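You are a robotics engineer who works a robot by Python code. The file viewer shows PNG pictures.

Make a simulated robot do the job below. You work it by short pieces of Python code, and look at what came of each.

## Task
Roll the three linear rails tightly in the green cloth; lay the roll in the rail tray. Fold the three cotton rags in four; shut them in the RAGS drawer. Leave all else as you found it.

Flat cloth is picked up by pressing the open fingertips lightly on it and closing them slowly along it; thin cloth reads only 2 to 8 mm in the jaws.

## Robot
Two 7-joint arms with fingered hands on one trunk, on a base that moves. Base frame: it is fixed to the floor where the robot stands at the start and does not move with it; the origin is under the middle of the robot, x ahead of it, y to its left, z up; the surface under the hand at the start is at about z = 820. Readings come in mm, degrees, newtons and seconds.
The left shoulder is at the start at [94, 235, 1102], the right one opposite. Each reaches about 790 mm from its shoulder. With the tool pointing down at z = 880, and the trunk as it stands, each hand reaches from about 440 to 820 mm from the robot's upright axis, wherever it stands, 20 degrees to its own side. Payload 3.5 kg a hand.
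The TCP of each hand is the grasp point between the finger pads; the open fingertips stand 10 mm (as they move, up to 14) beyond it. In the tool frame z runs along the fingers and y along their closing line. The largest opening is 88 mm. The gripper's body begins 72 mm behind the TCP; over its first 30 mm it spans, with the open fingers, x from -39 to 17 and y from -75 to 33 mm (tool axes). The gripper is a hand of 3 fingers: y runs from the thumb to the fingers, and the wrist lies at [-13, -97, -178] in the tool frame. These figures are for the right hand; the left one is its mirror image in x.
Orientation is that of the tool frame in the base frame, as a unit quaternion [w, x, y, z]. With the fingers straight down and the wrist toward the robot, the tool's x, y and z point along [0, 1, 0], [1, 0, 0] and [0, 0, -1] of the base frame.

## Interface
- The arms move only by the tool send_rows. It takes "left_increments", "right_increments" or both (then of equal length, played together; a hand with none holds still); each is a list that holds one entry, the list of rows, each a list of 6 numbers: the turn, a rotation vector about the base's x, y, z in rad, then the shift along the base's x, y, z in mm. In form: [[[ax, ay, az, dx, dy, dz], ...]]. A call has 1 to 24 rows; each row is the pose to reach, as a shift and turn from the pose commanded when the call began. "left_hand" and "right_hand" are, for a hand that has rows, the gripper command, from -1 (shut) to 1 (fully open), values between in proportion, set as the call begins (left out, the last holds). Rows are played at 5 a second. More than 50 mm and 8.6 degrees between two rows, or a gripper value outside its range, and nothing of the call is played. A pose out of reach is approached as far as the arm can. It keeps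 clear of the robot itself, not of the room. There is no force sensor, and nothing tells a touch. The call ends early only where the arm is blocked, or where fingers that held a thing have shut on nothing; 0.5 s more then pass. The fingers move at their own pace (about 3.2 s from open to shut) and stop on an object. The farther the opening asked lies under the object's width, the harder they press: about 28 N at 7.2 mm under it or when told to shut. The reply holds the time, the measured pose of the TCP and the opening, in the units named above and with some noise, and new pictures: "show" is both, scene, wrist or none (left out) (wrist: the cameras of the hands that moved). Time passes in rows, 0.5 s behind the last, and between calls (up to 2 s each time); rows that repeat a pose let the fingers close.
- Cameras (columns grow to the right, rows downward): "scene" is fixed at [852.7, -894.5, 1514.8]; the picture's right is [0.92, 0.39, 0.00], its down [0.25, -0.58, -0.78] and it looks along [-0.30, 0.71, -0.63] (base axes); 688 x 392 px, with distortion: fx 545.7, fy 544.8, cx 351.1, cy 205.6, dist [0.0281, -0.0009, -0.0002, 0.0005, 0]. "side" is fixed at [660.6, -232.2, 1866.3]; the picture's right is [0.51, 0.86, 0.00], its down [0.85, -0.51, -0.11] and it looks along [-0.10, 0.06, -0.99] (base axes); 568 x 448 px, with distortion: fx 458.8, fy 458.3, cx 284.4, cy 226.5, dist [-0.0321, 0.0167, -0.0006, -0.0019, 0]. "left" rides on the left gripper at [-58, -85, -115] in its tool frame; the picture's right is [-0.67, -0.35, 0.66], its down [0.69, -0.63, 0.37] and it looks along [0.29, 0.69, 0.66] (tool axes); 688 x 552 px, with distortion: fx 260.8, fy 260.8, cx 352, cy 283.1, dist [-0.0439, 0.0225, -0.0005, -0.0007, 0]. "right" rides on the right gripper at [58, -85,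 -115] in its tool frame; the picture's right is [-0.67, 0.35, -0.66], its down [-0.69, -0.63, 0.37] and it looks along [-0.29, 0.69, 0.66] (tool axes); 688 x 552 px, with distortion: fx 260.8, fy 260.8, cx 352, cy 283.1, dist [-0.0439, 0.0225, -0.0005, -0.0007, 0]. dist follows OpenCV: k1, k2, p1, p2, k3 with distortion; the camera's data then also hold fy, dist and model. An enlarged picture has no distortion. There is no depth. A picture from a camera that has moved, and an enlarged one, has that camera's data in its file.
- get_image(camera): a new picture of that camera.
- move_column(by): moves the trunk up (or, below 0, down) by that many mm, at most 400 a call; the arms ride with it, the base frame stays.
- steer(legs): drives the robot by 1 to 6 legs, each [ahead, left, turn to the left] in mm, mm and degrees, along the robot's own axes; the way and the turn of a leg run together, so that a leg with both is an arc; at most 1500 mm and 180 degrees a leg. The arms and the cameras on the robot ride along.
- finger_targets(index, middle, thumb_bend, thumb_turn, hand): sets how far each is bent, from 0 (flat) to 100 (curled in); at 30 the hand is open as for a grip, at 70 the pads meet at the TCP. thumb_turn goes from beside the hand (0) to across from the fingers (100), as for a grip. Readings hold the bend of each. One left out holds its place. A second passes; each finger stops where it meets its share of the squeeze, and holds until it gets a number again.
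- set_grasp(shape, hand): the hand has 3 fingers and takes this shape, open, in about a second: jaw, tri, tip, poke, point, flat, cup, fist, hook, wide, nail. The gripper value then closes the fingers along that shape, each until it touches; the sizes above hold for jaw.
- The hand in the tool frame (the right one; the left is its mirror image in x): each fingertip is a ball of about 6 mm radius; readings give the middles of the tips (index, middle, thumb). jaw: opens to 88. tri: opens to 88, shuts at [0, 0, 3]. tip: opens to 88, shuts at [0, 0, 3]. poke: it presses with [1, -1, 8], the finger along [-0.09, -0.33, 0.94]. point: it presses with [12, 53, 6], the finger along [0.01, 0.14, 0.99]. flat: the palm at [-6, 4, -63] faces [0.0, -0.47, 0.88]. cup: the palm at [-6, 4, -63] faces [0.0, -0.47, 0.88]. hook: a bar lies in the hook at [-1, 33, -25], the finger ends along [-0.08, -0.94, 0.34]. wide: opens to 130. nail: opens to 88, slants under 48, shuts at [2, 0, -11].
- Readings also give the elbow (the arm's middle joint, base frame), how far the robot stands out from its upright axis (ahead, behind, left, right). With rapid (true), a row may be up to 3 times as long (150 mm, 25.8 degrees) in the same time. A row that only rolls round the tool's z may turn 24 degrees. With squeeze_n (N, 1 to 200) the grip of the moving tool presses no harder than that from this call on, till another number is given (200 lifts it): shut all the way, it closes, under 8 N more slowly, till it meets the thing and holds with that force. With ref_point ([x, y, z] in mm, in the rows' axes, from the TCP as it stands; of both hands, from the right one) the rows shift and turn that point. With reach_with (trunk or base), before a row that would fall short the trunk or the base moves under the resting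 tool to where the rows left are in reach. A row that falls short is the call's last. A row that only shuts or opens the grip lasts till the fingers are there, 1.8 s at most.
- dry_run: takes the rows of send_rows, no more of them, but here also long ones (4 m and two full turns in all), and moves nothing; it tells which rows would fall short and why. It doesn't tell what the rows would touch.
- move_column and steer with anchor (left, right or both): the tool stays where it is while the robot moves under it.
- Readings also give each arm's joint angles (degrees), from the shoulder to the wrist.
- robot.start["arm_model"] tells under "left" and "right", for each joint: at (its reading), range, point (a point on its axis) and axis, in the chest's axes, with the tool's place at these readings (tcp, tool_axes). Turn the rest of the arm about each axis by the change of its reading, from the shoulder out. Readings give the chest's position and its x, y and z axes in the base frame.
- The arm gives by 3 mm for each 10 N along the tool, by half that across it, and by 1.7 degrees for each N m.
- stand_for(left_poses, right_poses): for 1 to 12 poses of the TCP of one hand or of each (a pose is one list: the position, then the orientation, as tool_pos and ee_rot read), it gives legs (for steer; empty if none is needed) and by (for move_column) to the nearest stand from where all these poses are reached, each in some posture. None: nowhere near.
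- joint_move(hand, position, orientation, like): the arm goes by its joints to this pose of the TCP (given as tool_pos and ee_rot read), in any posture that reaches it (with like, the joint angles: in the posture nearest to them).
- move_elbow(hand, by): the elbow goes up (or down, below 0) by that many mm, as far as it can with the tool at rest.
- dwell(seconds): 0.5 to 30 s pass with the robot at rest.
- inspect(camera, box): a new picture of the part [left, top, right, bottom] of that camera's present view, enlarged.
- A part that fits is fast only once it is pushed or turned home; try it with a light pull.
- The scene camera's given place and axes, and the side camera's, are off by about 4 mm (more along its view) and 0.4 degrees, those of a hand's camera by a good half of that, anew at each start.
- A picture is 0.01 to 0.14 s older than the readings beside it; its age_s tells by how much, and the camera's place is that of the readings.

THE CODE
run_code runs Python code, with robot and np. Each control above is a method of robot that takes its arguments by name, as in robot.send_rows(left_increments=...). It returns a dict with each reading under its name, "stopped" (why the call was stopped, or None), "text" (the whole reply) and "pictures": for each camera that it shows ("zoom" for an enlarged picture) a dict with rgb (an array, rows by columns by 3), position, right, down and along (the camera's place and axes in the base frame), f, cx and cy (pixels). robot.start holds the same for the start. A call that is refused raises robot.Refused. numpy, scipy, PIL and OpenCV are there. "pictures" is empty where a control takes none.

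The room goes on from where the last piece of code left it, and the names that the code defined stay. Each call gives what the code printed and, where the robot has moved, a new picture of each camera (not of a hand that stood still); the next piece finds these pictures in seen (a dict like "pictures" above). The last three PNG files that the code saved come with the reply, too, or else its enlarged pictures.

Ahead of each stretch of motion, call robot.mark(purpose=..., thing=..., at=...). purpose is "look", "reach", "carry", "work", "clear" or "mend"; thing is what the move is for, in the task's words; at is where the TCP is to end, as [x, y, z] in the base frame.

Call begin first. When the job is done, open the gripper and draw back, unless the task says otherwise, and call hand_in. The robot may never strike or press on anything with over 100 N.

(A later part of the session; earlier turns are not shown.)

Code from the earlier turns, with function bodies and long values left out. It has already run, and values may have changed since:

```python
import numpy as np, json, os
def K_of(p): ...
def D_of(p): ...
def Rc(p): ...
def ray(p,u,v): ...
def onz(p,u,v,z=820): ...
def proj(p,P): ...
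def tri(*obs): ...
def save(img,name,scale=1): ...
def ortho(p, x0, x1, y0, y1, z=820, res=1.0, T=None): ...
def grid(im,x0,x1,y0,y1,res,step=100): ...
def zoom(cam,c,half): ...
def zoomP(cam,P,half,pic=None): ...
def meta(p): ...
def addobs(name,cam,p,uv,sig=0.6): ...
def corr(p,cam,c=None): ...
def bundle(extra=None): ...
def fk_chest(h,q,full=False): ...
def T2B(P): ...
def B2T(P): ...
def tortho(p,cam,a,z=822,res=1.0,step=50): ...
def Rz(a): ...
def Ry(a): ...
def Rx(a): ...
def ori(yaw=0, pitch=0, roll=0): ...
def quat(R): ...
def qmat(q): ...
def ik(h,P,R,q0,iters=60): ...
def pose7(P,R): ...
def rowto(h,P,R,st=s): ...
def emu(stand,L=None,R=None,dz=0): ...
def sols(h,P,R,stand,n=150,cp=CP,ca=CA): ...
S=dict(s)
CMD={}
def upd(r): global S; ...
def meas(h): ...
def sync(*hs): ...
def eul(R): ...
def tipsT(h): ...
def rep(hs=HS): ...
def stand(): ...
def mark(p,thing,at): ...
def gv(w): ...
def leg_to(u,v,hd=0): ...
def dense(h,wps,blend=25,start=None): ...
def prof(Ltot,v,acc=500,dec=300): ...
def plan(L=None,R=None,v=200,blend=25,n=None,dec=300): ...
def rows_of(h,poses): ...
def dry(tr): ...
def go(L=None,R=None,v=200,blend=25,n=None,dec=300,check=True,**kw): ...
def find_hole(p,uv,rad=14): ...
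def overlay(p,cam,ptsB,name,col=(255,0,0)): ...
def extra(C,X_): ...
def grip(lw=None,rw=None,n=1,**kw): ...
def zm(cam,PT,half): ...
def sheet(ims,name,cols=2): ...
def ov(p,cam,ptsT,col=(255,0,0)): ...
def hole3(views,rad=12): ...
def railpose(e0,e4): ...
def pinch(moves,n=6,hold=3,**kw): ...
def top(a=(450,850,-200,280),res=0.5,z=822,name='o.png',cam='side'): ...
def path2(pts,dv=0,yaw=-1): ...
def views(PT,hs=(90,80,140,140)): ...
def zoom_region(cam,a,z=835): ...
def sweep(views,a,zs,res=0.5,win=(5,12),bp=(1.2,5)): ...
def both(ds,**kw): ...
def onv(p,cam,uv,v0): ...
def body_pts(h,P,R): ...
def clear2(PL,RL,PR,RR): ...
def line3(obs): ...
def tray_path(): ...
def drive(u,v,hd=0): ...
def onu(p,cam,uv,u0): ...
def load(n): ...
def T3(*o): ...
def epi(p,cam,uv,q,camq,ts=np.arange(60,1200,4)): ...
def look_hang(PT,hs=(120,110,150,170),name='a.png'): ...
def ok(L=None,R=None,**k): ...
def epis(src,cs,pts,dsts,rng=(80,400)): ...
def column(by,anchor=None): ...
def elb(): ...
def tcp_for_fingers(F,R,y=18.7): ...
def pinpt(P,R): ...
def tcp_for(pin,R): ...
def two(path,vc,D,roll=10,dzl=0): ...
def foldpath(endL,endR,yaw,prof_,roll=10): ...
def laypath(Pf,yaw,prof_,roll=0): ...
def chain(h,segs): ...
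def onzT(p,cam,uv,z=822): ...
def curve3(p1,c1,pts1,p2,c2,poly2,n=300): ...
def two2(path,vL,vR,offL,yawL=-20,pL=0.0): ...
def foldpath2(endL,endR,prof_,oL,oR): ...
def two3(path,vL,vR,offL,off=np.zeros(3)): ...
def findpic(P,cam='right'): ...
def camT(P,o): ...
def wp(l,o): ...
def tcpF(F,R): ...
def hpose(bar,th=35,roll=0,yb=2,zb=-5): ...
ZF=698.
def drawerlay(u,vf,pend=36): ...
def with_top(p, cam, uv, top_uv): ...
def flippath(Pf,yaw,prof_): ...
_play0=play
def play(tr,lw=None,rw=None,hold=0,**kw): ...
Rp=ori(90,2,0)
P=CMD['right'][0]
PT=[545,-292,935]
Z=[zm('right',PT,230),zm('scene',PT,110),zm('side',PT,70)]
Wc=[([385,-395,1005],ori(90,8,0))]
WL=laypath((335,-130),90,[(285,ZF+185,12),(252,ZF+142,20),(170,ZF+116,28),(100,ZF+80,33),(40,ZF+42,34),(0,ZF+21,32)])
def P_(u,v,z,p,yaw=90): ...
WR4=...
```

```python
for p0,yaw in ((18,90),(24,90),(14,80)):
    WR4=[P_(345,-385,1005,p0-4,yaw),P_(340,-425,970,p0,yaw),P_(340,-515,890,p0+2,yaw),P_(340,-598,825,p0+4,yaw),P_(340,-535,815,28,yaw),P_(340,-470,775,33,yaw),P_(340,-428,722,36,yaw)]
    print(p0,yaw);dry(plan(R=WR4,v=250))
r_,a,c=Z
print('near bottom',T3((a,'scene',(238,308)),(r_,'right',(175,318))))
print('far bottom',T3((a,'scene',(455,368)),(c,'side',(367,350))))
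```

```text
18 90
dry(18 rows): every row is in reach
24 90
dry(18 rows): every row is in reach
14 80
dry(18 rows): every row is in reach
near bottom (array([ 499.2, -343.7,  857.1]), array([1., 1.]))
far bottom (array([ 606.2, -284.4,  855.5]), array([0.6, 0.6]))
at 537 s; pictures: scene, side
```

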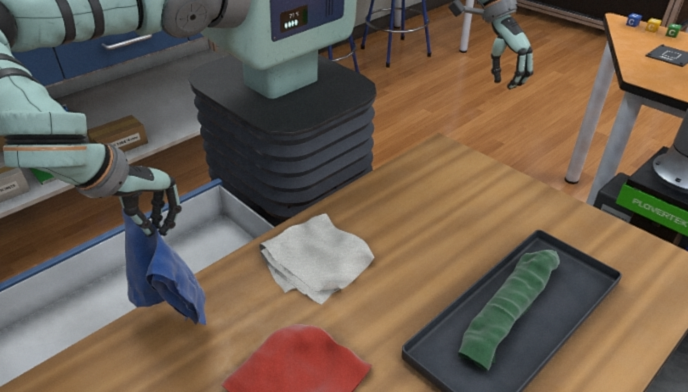

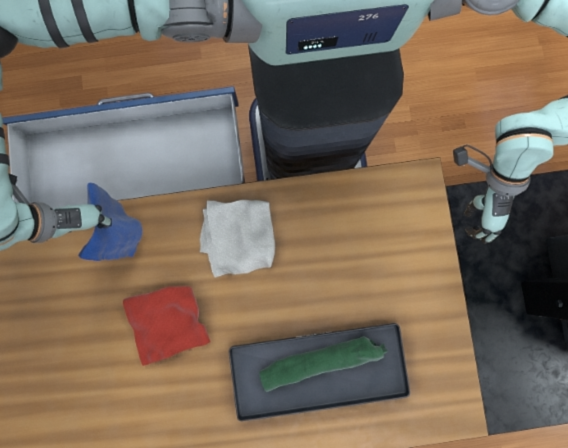

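```python
rep(['right']); print(CMD['right'][0].round(1))
Wc=[([385,-385,1005],ori(90,10,0))]
WL=laypath((338,-122),90,[(280,ZF+185,14),(248,ZF+142,20),(170,ZF+116,28),(100,ZF+80,33),(40,ZF+42,34),(0,ZF+21,32)])
tr=plan(R=Wc+WL,v=140,blend=35)
if dry(tr):
    mark('carry','blue cotton rag',WL[-1][0])
    play(tr,hold=1);elb()
print(S['right_fingertips'])
PT=[335,-195,705]
Z=[zm('right',PT,260),zm('scene',PT,95),zm('side',PT,60),top((220,470,-330,-20),0.46,z=705,name=None)];sheet(Z,'a.png')
```

```text
R t=534.9 [ 544.9 -291.7 1017.6] ypr [89.7  3.3  0. ] dev [-0.1 -1.7 -0.4] w 0.0 bend [70.0, 70.0, 68.0, 100.0] q [ -14   98   12   92  163 -101  -63]
[ 545. -290. 1018.]
dry(25 rows): every row is in reach
right joints allow a turn about the tool's z of: [150.0, -130.0]
right joints allow a turn about the tool's z of: [50.0, -160.0]
R t=543.9 [ 337.7 -119.2  719.6] ypr [89.6 31.8 -0.2] dev [-0.3 -1.8 -0.1] w 0.0 bend [71.0, 70.0, 68.0, 100.0] q [ -37   14   -2  129   51 -105  -57]
elbows [[429.0, 690.0, 1206.0], [65.0, -103.0, 967.0]]
[[5.2, 1.2, 3.1], [-10.1, 2.4, 5.1], [-1.1, -11.0, 3.7]]
at 544 s; pictures: scene, right, side, a.png
```

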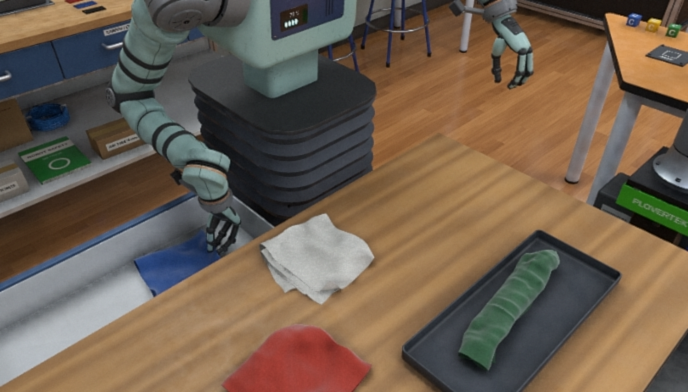

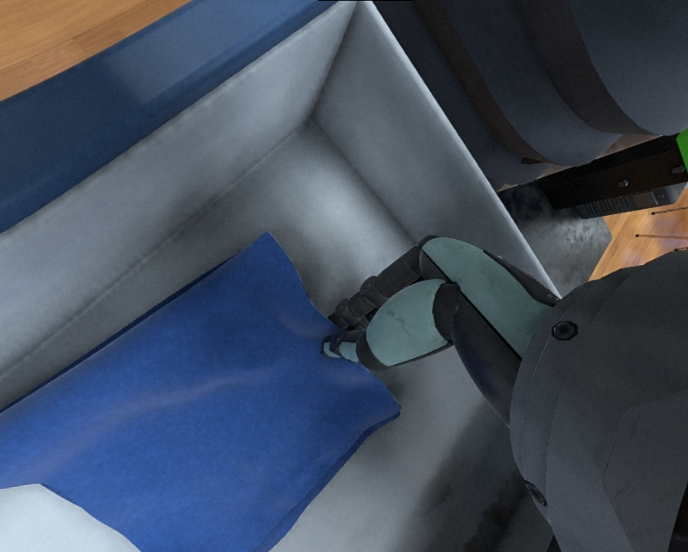

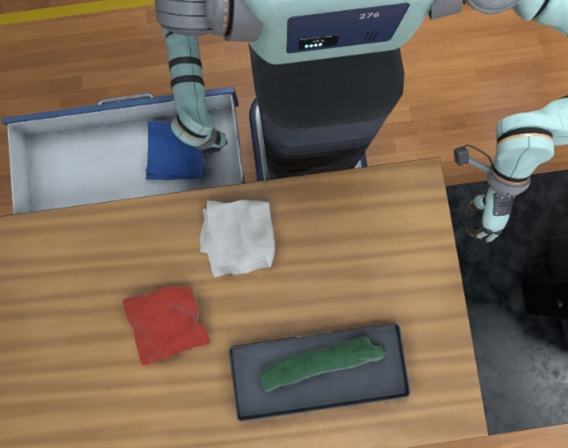

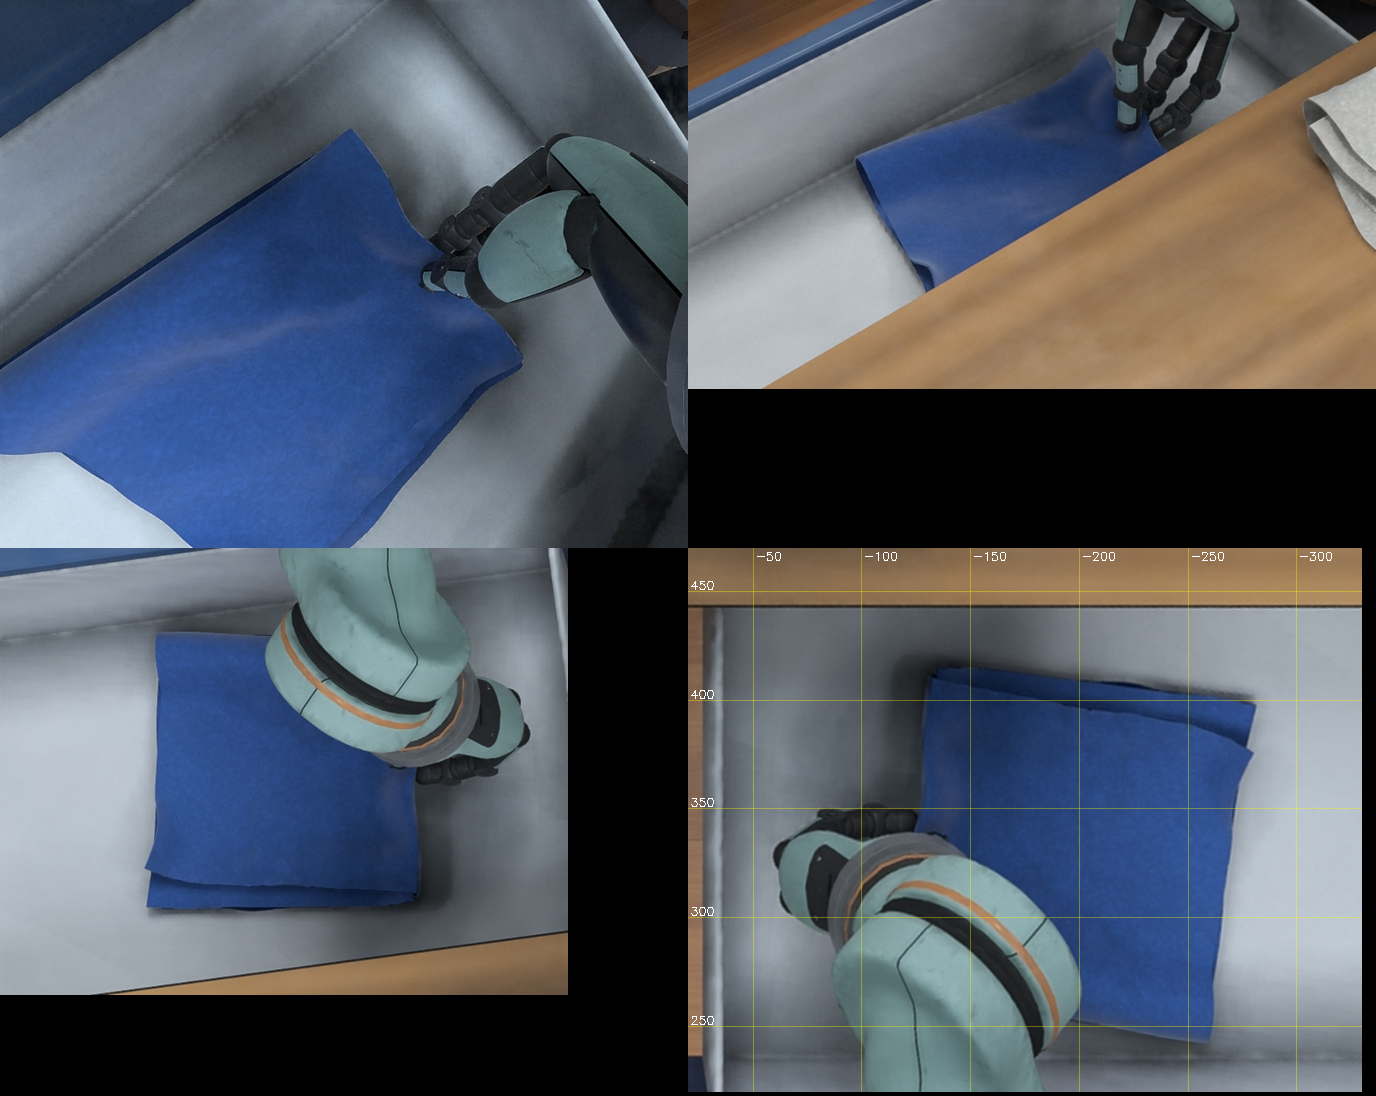

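```python
P,R=CMD['right']
W1=[(P+[0,18,6],ori(90,22,0)),(P+[0,20,50],ori(90,16,0))]
W2=[([360,-130,850],ori(88,10,0)),([500,-240,890],ori(80,-8,0)),([570,-262,885],ori(78,-14,0))]
assert ok(R=W1+W2)
mark('clear','blue cotton rag',W1[-1][0])
grip(rw=22,n=3)
play({'right':chain('right',[(W1,dict(v=80,blend=10,dec=3000))])})
mark('reach','red cotton rag',[752,-170,832])
go(R=W2,v=190,blend=50,rw=34);elb()
Z=[zm('right',[740,-240,835],130),top((220,470,-330,-20),0.46,z=705,name=None)];sheet(Z,'a.png')
```

```text
right joints allow a turn about the tool's z of: [50.0, -160.0]
R t=545.2 [ 337.8 -119.2  719.7] ypr [89.6 31.8 -0.2] dev [-0.2 -1.8  0. ] w 23.8 bend [60.0, 60.0, 59.0, 100.0] q [ -37   14   -3  129   51 -105  -57]
right joints allow a turn about the tool's z of: [40.0, -220.0]
R t=547.0 [337.3 -99.7 769.3] ypr [89.9 15.6 -0.1] dev [-0.7 -2.2 -0.4] w 23.4 bend [60.0, 60.0, 59.0, 100.0] q [ -38   20    5  136   81 -112  -51]
dry(12 rows): every row is in reach
right joints allow a turn about the tool's z of: [170.0, -180.0]
R t=550.4 [ 570.1 -263.6  884.5] ypr [ 77.8 -14.3   0.2] dev [ 0.1 -1.6 -0.5] w 34.3 bend [55.0, 54.0, 55.0, 100.0] q [   3   55   15   80  145 -118  -49]
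elbows [[429.0, 690.0, 1207.0], [284.0, -298.0, 1030.0]]
at 550 s; pictures: scene, right, side, a.png
```

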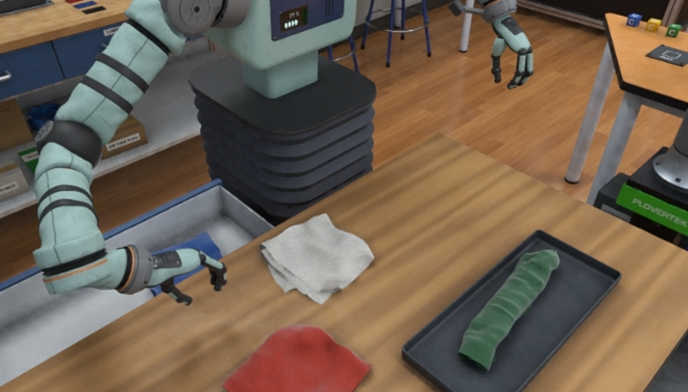

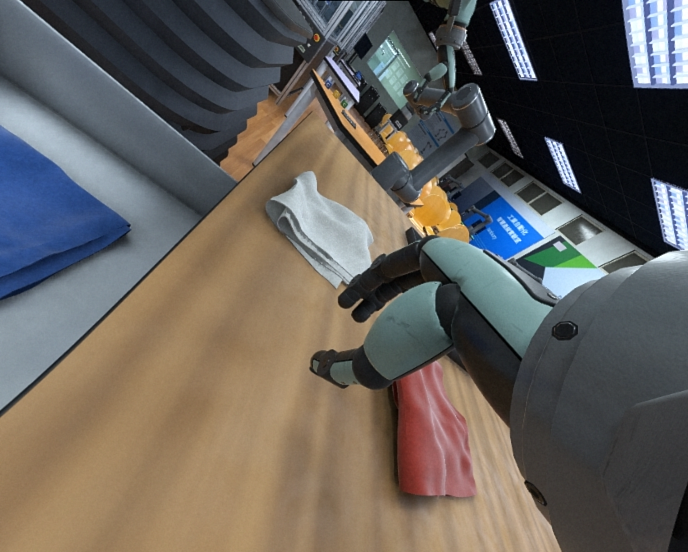

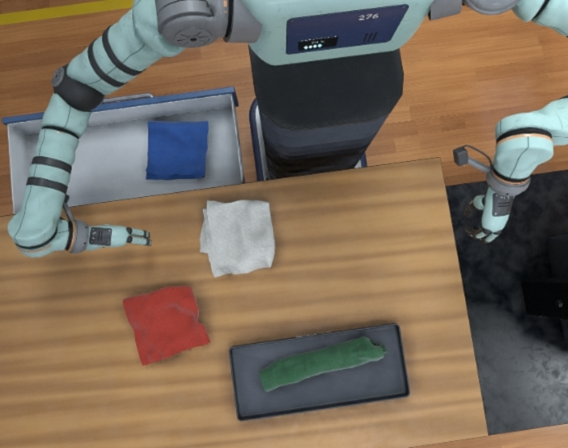

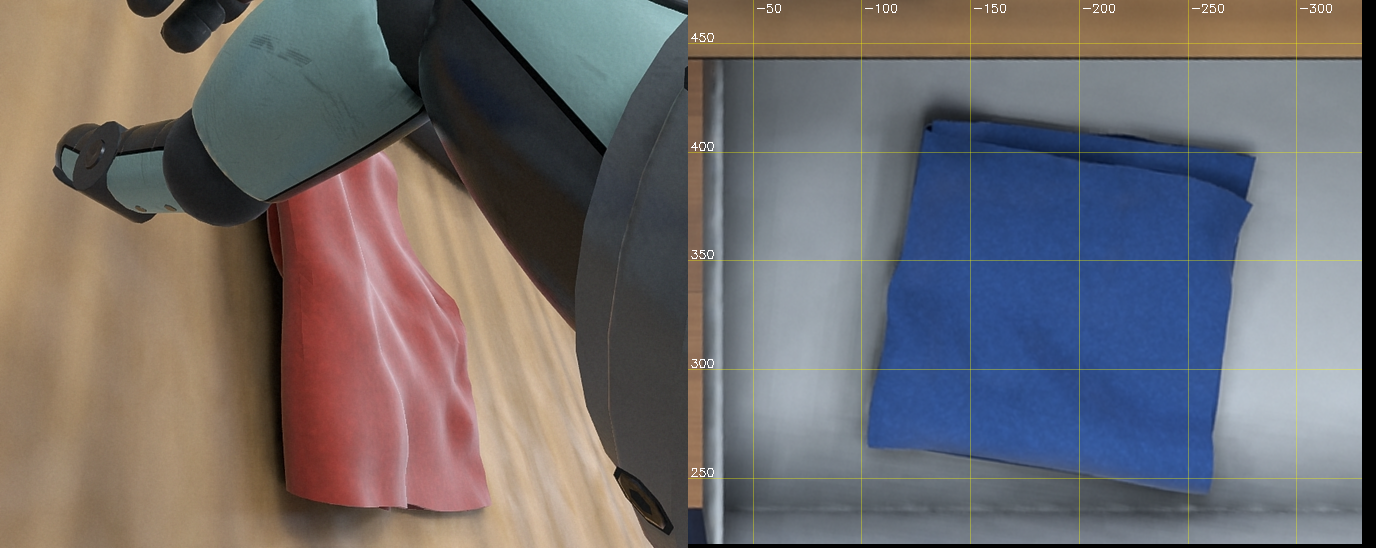

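```python
p=robot.inspect(camera='right',box=[360,370,500,510])['pictures']['zoom']
g=(255*(p['rgb']/255.)**0.5).astype(np.uint8)
q=robot.inspect(camera='right',box=[250,160,390,300])['pictures']['zoom']
sheet([g,q],'a.png');print(p['rgb'].shape,B2T(p['position']).round())
r_=Z[0]
print('near free corner',with_top(r_,'right',(287,492),(697,-328)),'far free corner',with_top(r_,'right',(489,506),(848,-299)))
```

```text
(548, 688, 3) [ 490. -360.  975.]
near free corner (array([ 695.5, -321.4,  830.8]), np.float64(7.3)) far free corner (array([ 847.9, -298.9,  824.3]), np.float64(1.3))
at 550 s; pictures: a.png
```

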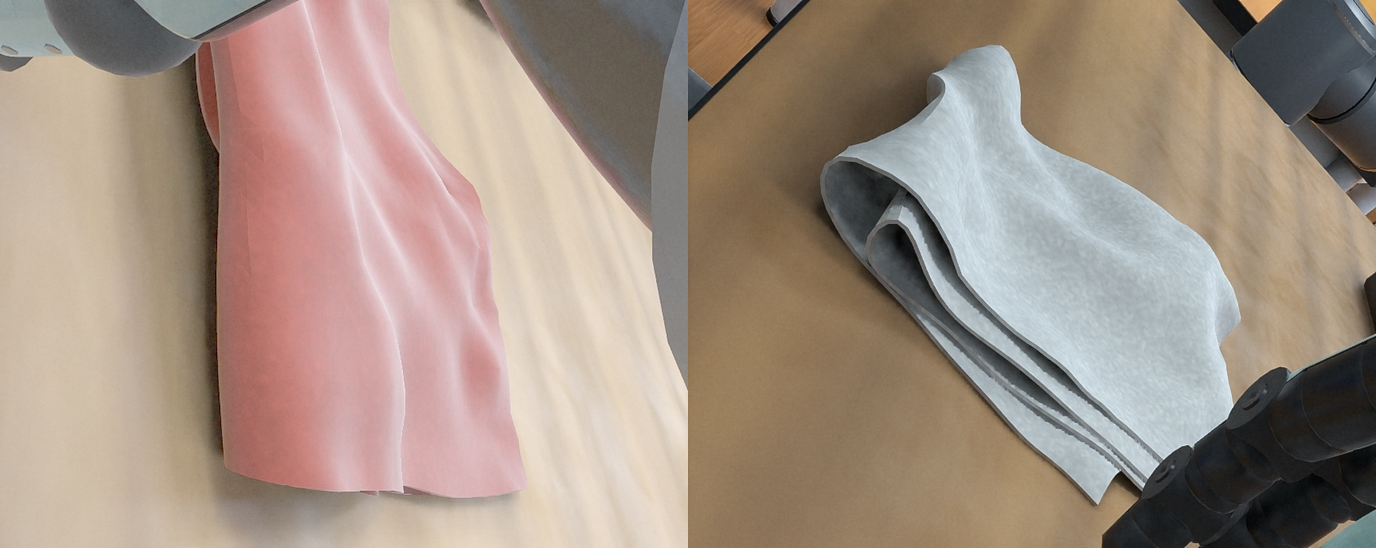

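```python
Rp=ori(98,2,0)
mark('reach','red cotton rag',[752,-165,831])
go(R=[([700,-190,890],ori(93,-2,0)),([752,-165,872],Rp),([752,-165,831],Rp)],v=130,blend=18,rw=29,dec=200,hold=1)
print(tipsT('right').round(1))
d_=-11*np.array([np.cos(np.radians(98)),np.sin(np.radians(98)),0])
mark('carry','red cotton rag',[338,-290,720])
pinch({'right':d_},n=6,hold=2)
print(S['right_fingertips'],tipsT('right').round(1))
Z=[zm('right',[752,-185,835],170),zm('scene',[752,-200,835],70),zm('side',[752,-225,835],60)];sheet(Z,'a.png')
```

```text
dry(12 rows): every row is in reach
right joints allow a turn about the tool's z of: [240.0, -10.0]
R t=553.2 [ 752.  -166.1  831.7] ypr [97.9  1.6  0. ] dev [ 0.  -1.1  0.7] w 28.3 bend [58.0, 57.0, 58.0, 100.0] q [  51   37  -10   36  112 -119  -68]
[[ 744.6 -147.1  828.2]
 [ 758.5 -145.4  828.5]
 [ 754.6 -187.1  829.4]]
right joints allow a turn about the tool's z of: [240.0, 0.0]
R t=555.2 [ 753.9 -176.3  832. ] ypr [97.8  1.6  0. ] dev [ 0.3 -0.4  1. ] w 1.0 bend [70.0, 70.0, 66.0, 100.0] q [  53   37  -10   30  111 -119  -71]
[[4.8, 3.0, 3.7], [-9.4, 3.5, 3.0], [0.3, -11.2, 2.5]] [[ 748.7 -174.1  828.2]
 [ 762.7 -171.6  828.9]
 [ 755.1 -187.5  829.8]]
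at 555 s; pictures: scene, right, side, a.png
```

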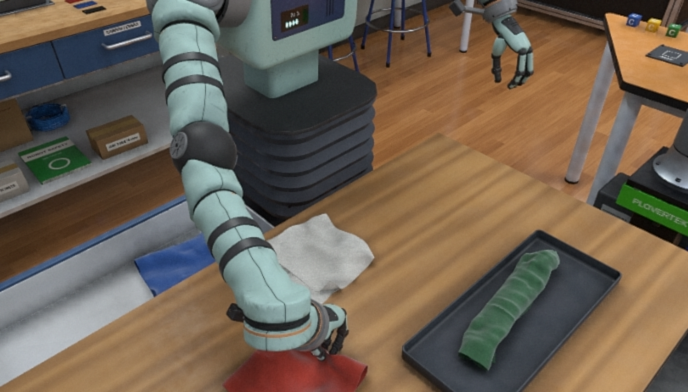

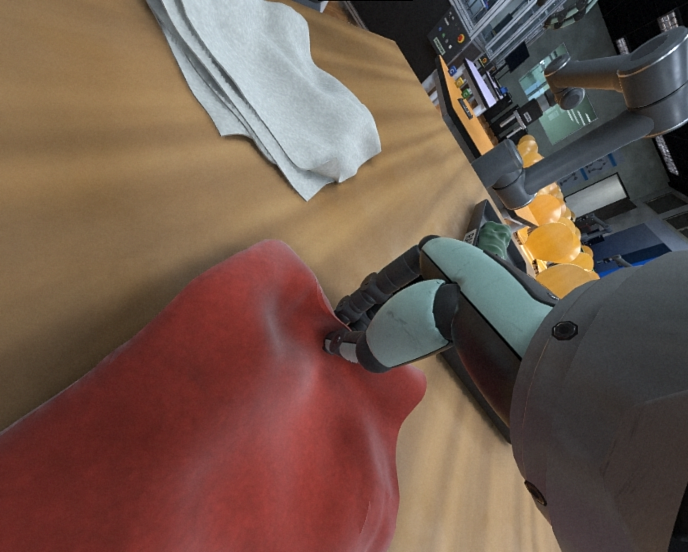

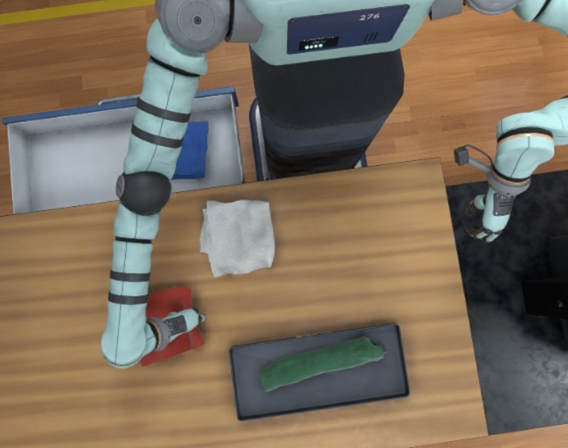

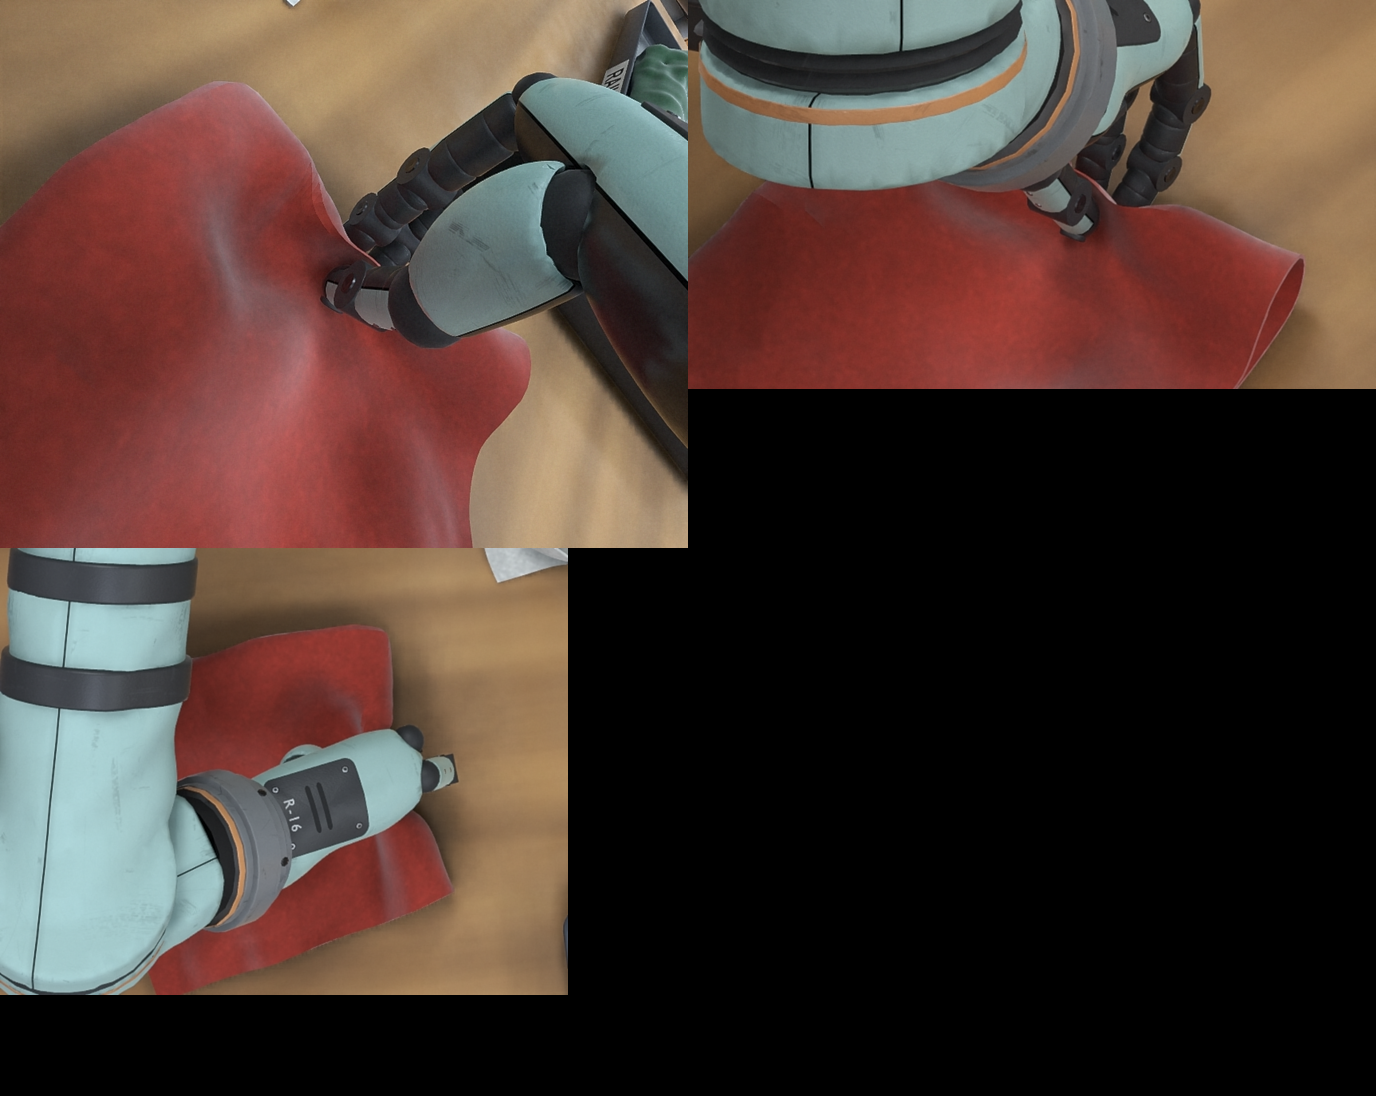

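```python
P=CMD['right'][0]
go(R=[(P+[-8,-8,50],ori(96,2,0)),([680,-235,985],ori(90,0,0)),([600,-270,1018],ori(88,0,0)),([560,-280,1018],ori(88,3,0))],v=130,blend=40,hold=2);elb()
print(S['right_fingertips'])
PT=[560,-282,935]
Z=[zm('right',PT,230),zm('scene',PT,115),zm('side',PT,70)];sheet(Z,'a.png')
```

```text
dry(14 rows): every row is in reach
right joints allow a turn about the tool's z of: [160.0, -10.0]
R t=558.8 [ 560.1 -282.1 1017.7] ypr [87.9  2.4 -0.1] dev [ 0.1 -2.1 -0.3] w 0.0 bend [70.0, 70.0, 67.0, 100.0] q [   4   76   17   93  156 -127  -35]
elbows [[429.0, 690.0, 1207.0], [290.0, -341.0, 1132.0]]
[[4.8, 3.0, 3.7], [-9.9, 3.4, 3.7], [-0.1, -8.3, 1.8]]
at 559 s; pictures: scene, right, side, a.png
```

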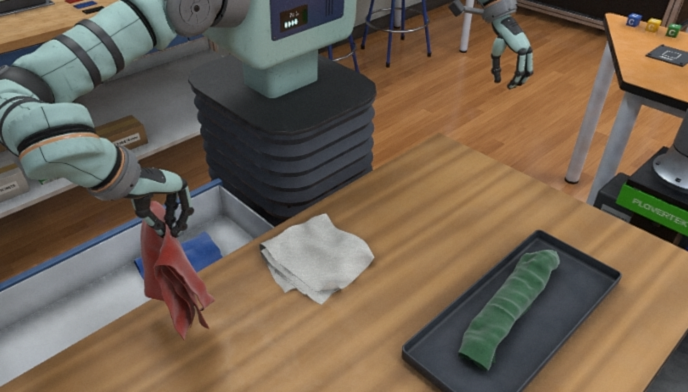

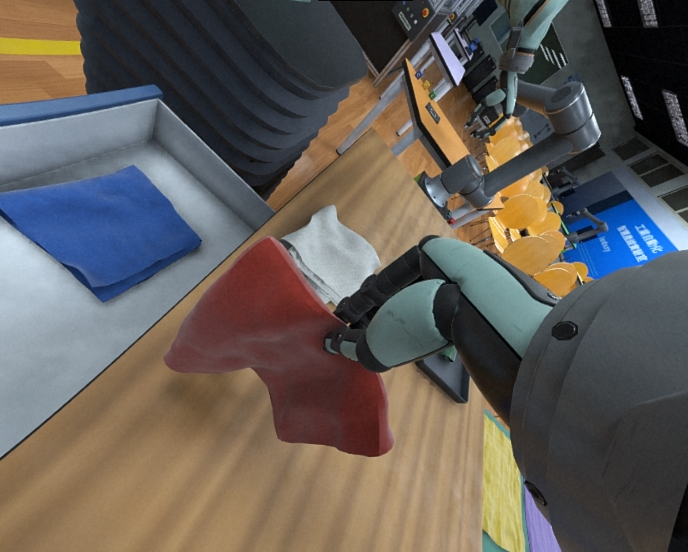

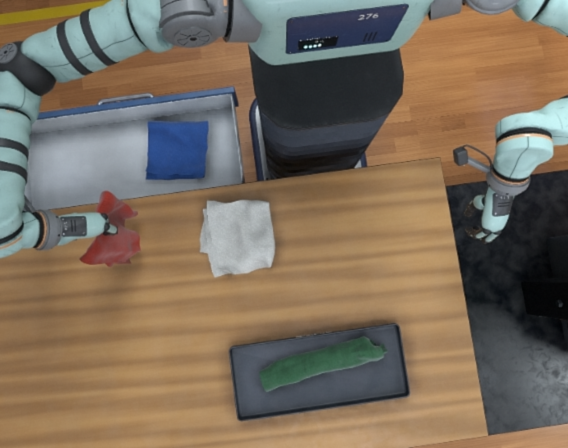

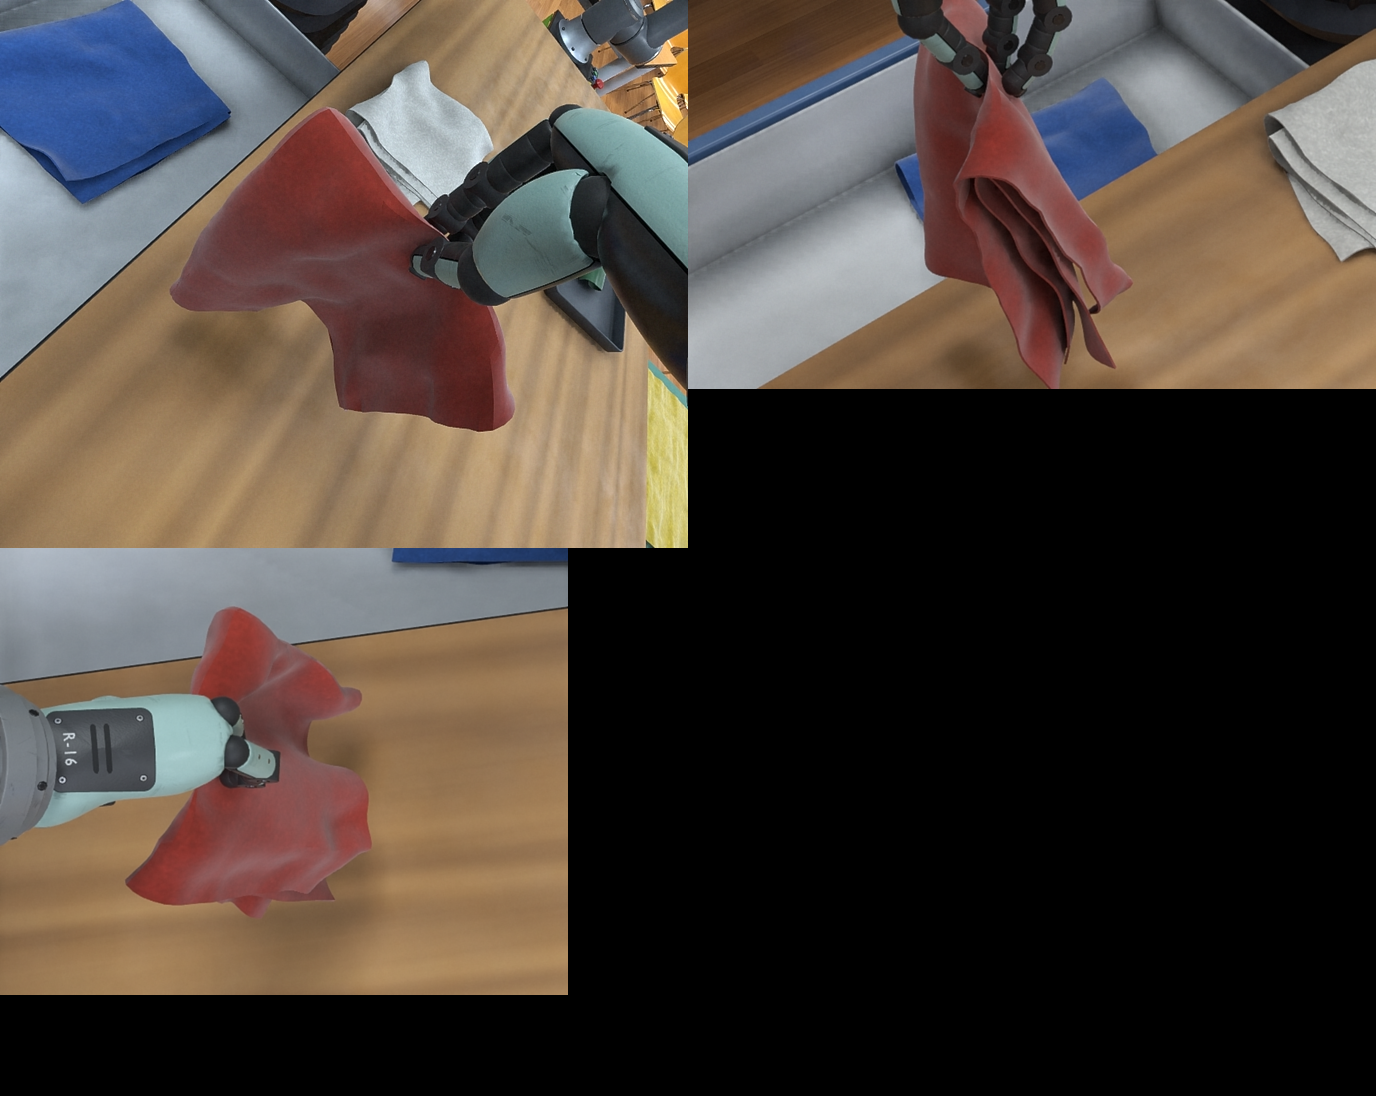

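```python
Z=[zm('right',PT,230),zm('scene',[580,-282,900],75),zm('side',PT,55)];sheet(Z,'a.png')
for yaw in (-90,-80):
  for pe in (26,18):
    Wc=[([440,-380,1015],ori(20,0,0)),([350,-470,1000],ori(-55,-2,0))]
    WF=flippath((338,-300),-90,[(225,ZF+188,6),(195,ZF+145,12),(150,ZF+118,18),(95,ZF+82,pe),(38,ZF+44,pe+2),(0,ZF+26,pe)])
    print(yaw,pe);dry(plan(R=Wc+WF,v=250))
  break
```

```text
-90 26
dry(29 rows): every row is in reach
-90 18
dry(29 rows): every row is in reach
at 561 s; pictures: scene, side, a.png
```

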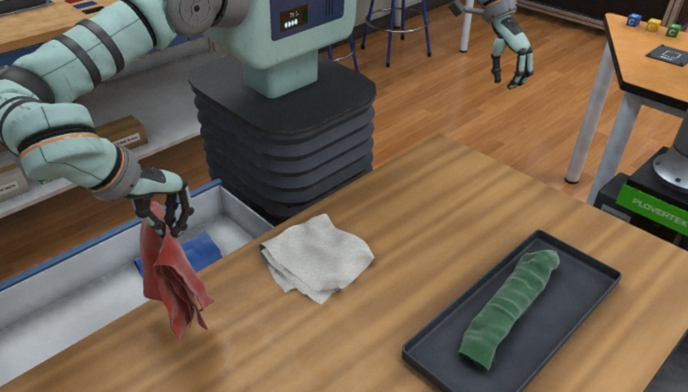

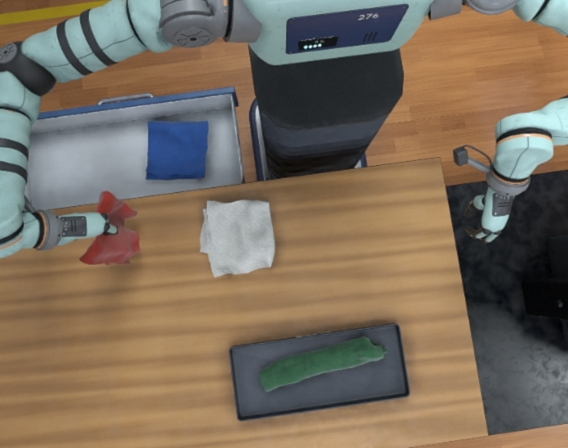

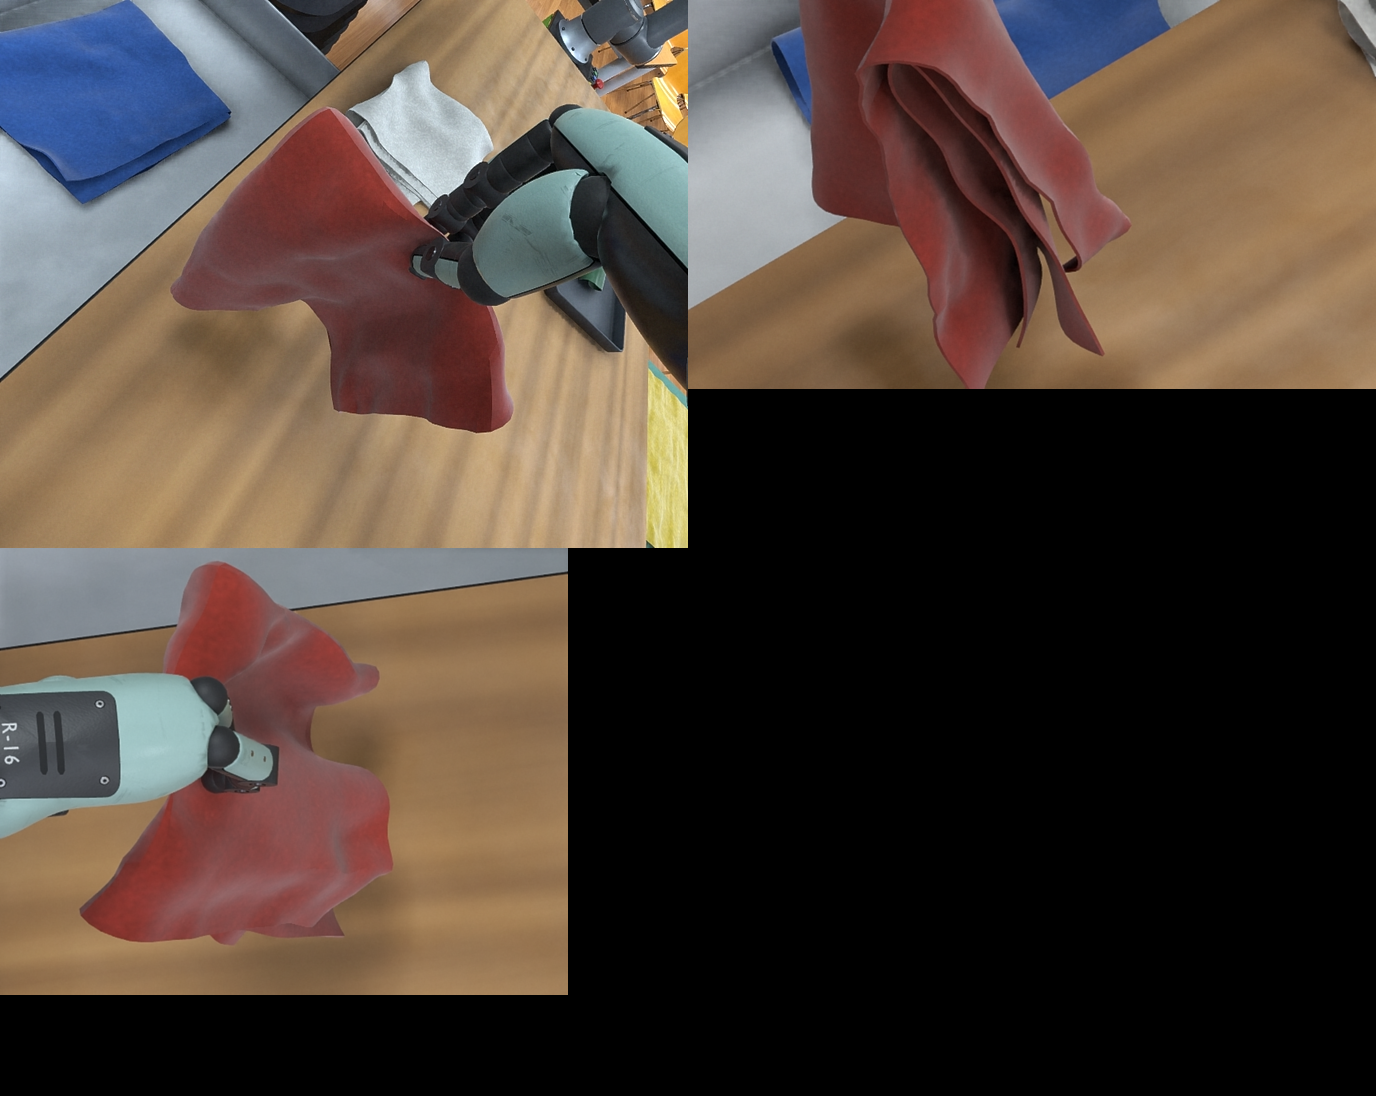

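```python
Wc=[([440,-380,1015],ori(20,0,0)),([350,-470,1000],ori(-55,-2,0))]
WF=flippath((340,-290),-90,[(232,ZF+192,6),(202,ZF+148,12),(152,ZF+118,18),(95,ZF+82,25),(38,ZF+45,28),(0,ZF+28,26)])
t1=chain('right',[(Wc+WF[:1],dict(v=230,blend=50,dec=400)),(WF[1:],dict(v=130,blend=30))])
tr={'right':t1}
if dry(tr):
    mark('carry','red cotton rag',WF[-1][0])
    play(tr,hold=1);elb()
print(S['right_fingertips'])
PT=[340,-365,705]
Z=[zm('right',PT,230),zm('scene',PT,95),zm('side',PT,60),top((220,470,-520,-210),0.46,z=705,name=None)];sheet(Z,'a.png')
```

```text
dry(37 rows): every row is in reach
right joints allow a turn about the tool's z of: [70.0, -130.0]
right joints allow a turn about the tool's z of: [40.0, -160.0]
R t=569.7 [ 339.9 -293.8  729.6] ypr [-90.2 -26.7   0. ] dev [-0.1 -2.  -0.6] w 0.0 bend [71.0, 70.0, 68.0, 100.0] q [-37  12  -1 113 -26 -92 132]
elbows [[429.0, 690.0, 1206.0], [67.0, -93.0, 963.0]]
[[5.1, 1.1, 3.3], [-9.9, 3.4, 3.7], [-4.0, -7.5, 1.9]]
at 570 s; pictures: scene, right, side, a.png
```

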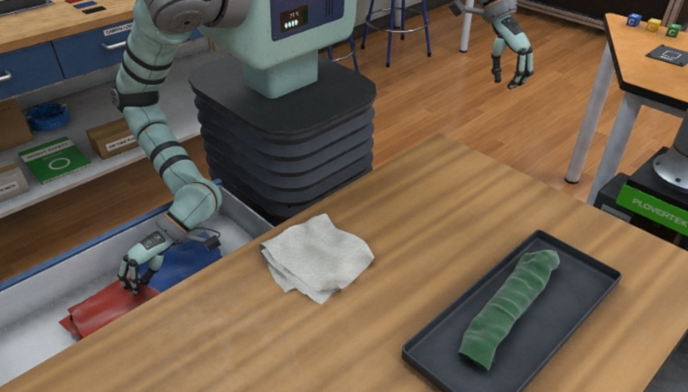

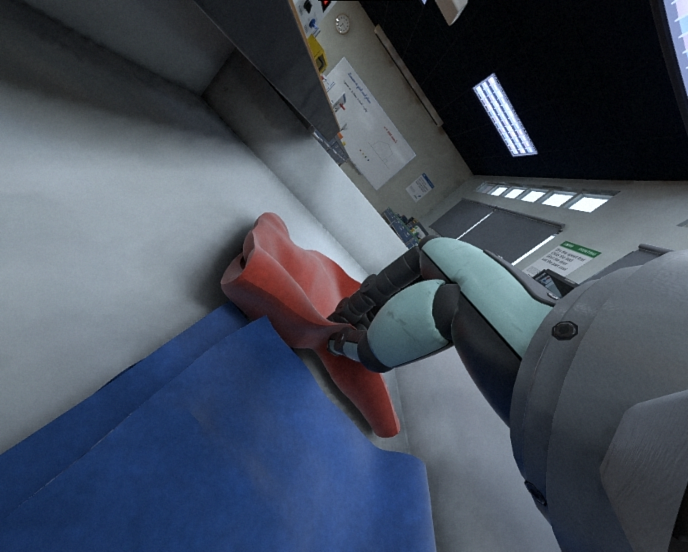

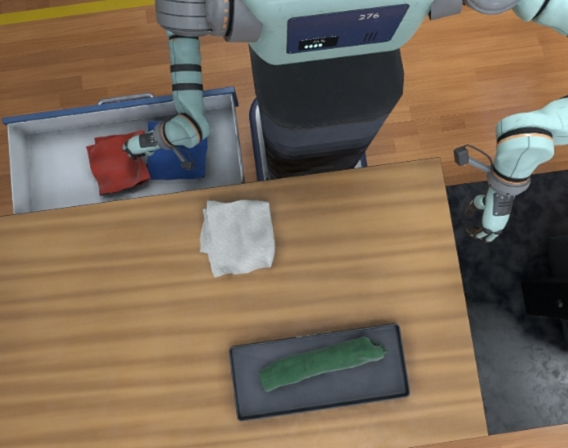

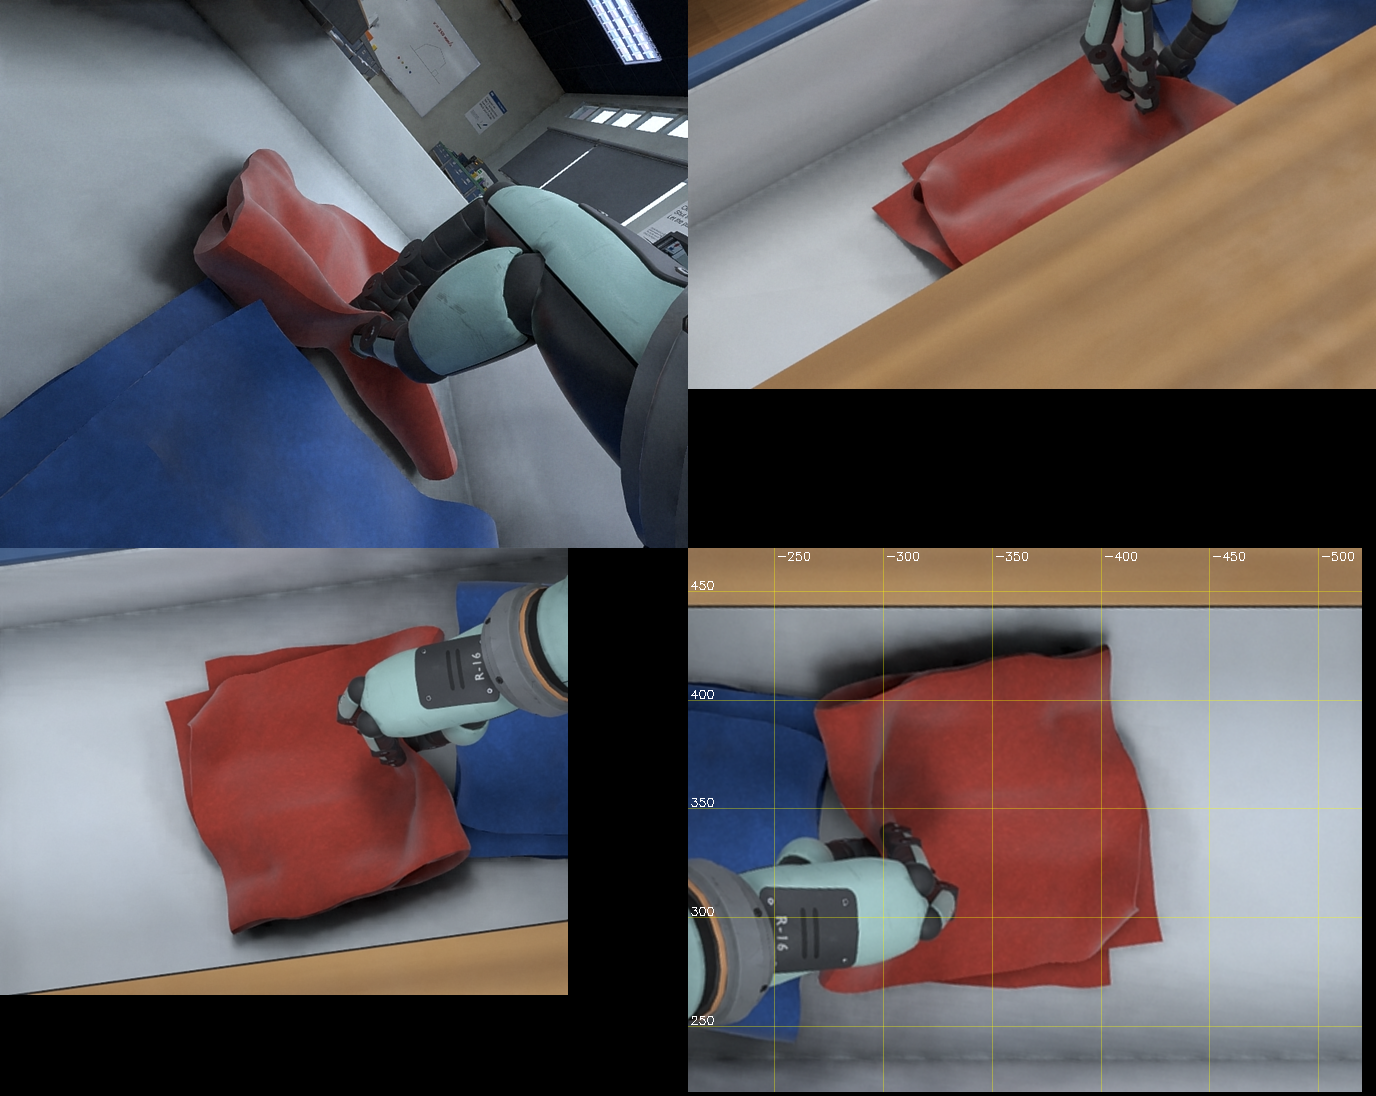

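```python
a=zm('scene',[295,-405,705],36);c=zm('side',[300,-400,705],24);r_=zm('right',[410,-350,715],70);c2=zm('side',[400,-345,705],34)
sheet([a,c,r_,c2],'a.png')
```

```text
at 570 s; pictures: a.png
```

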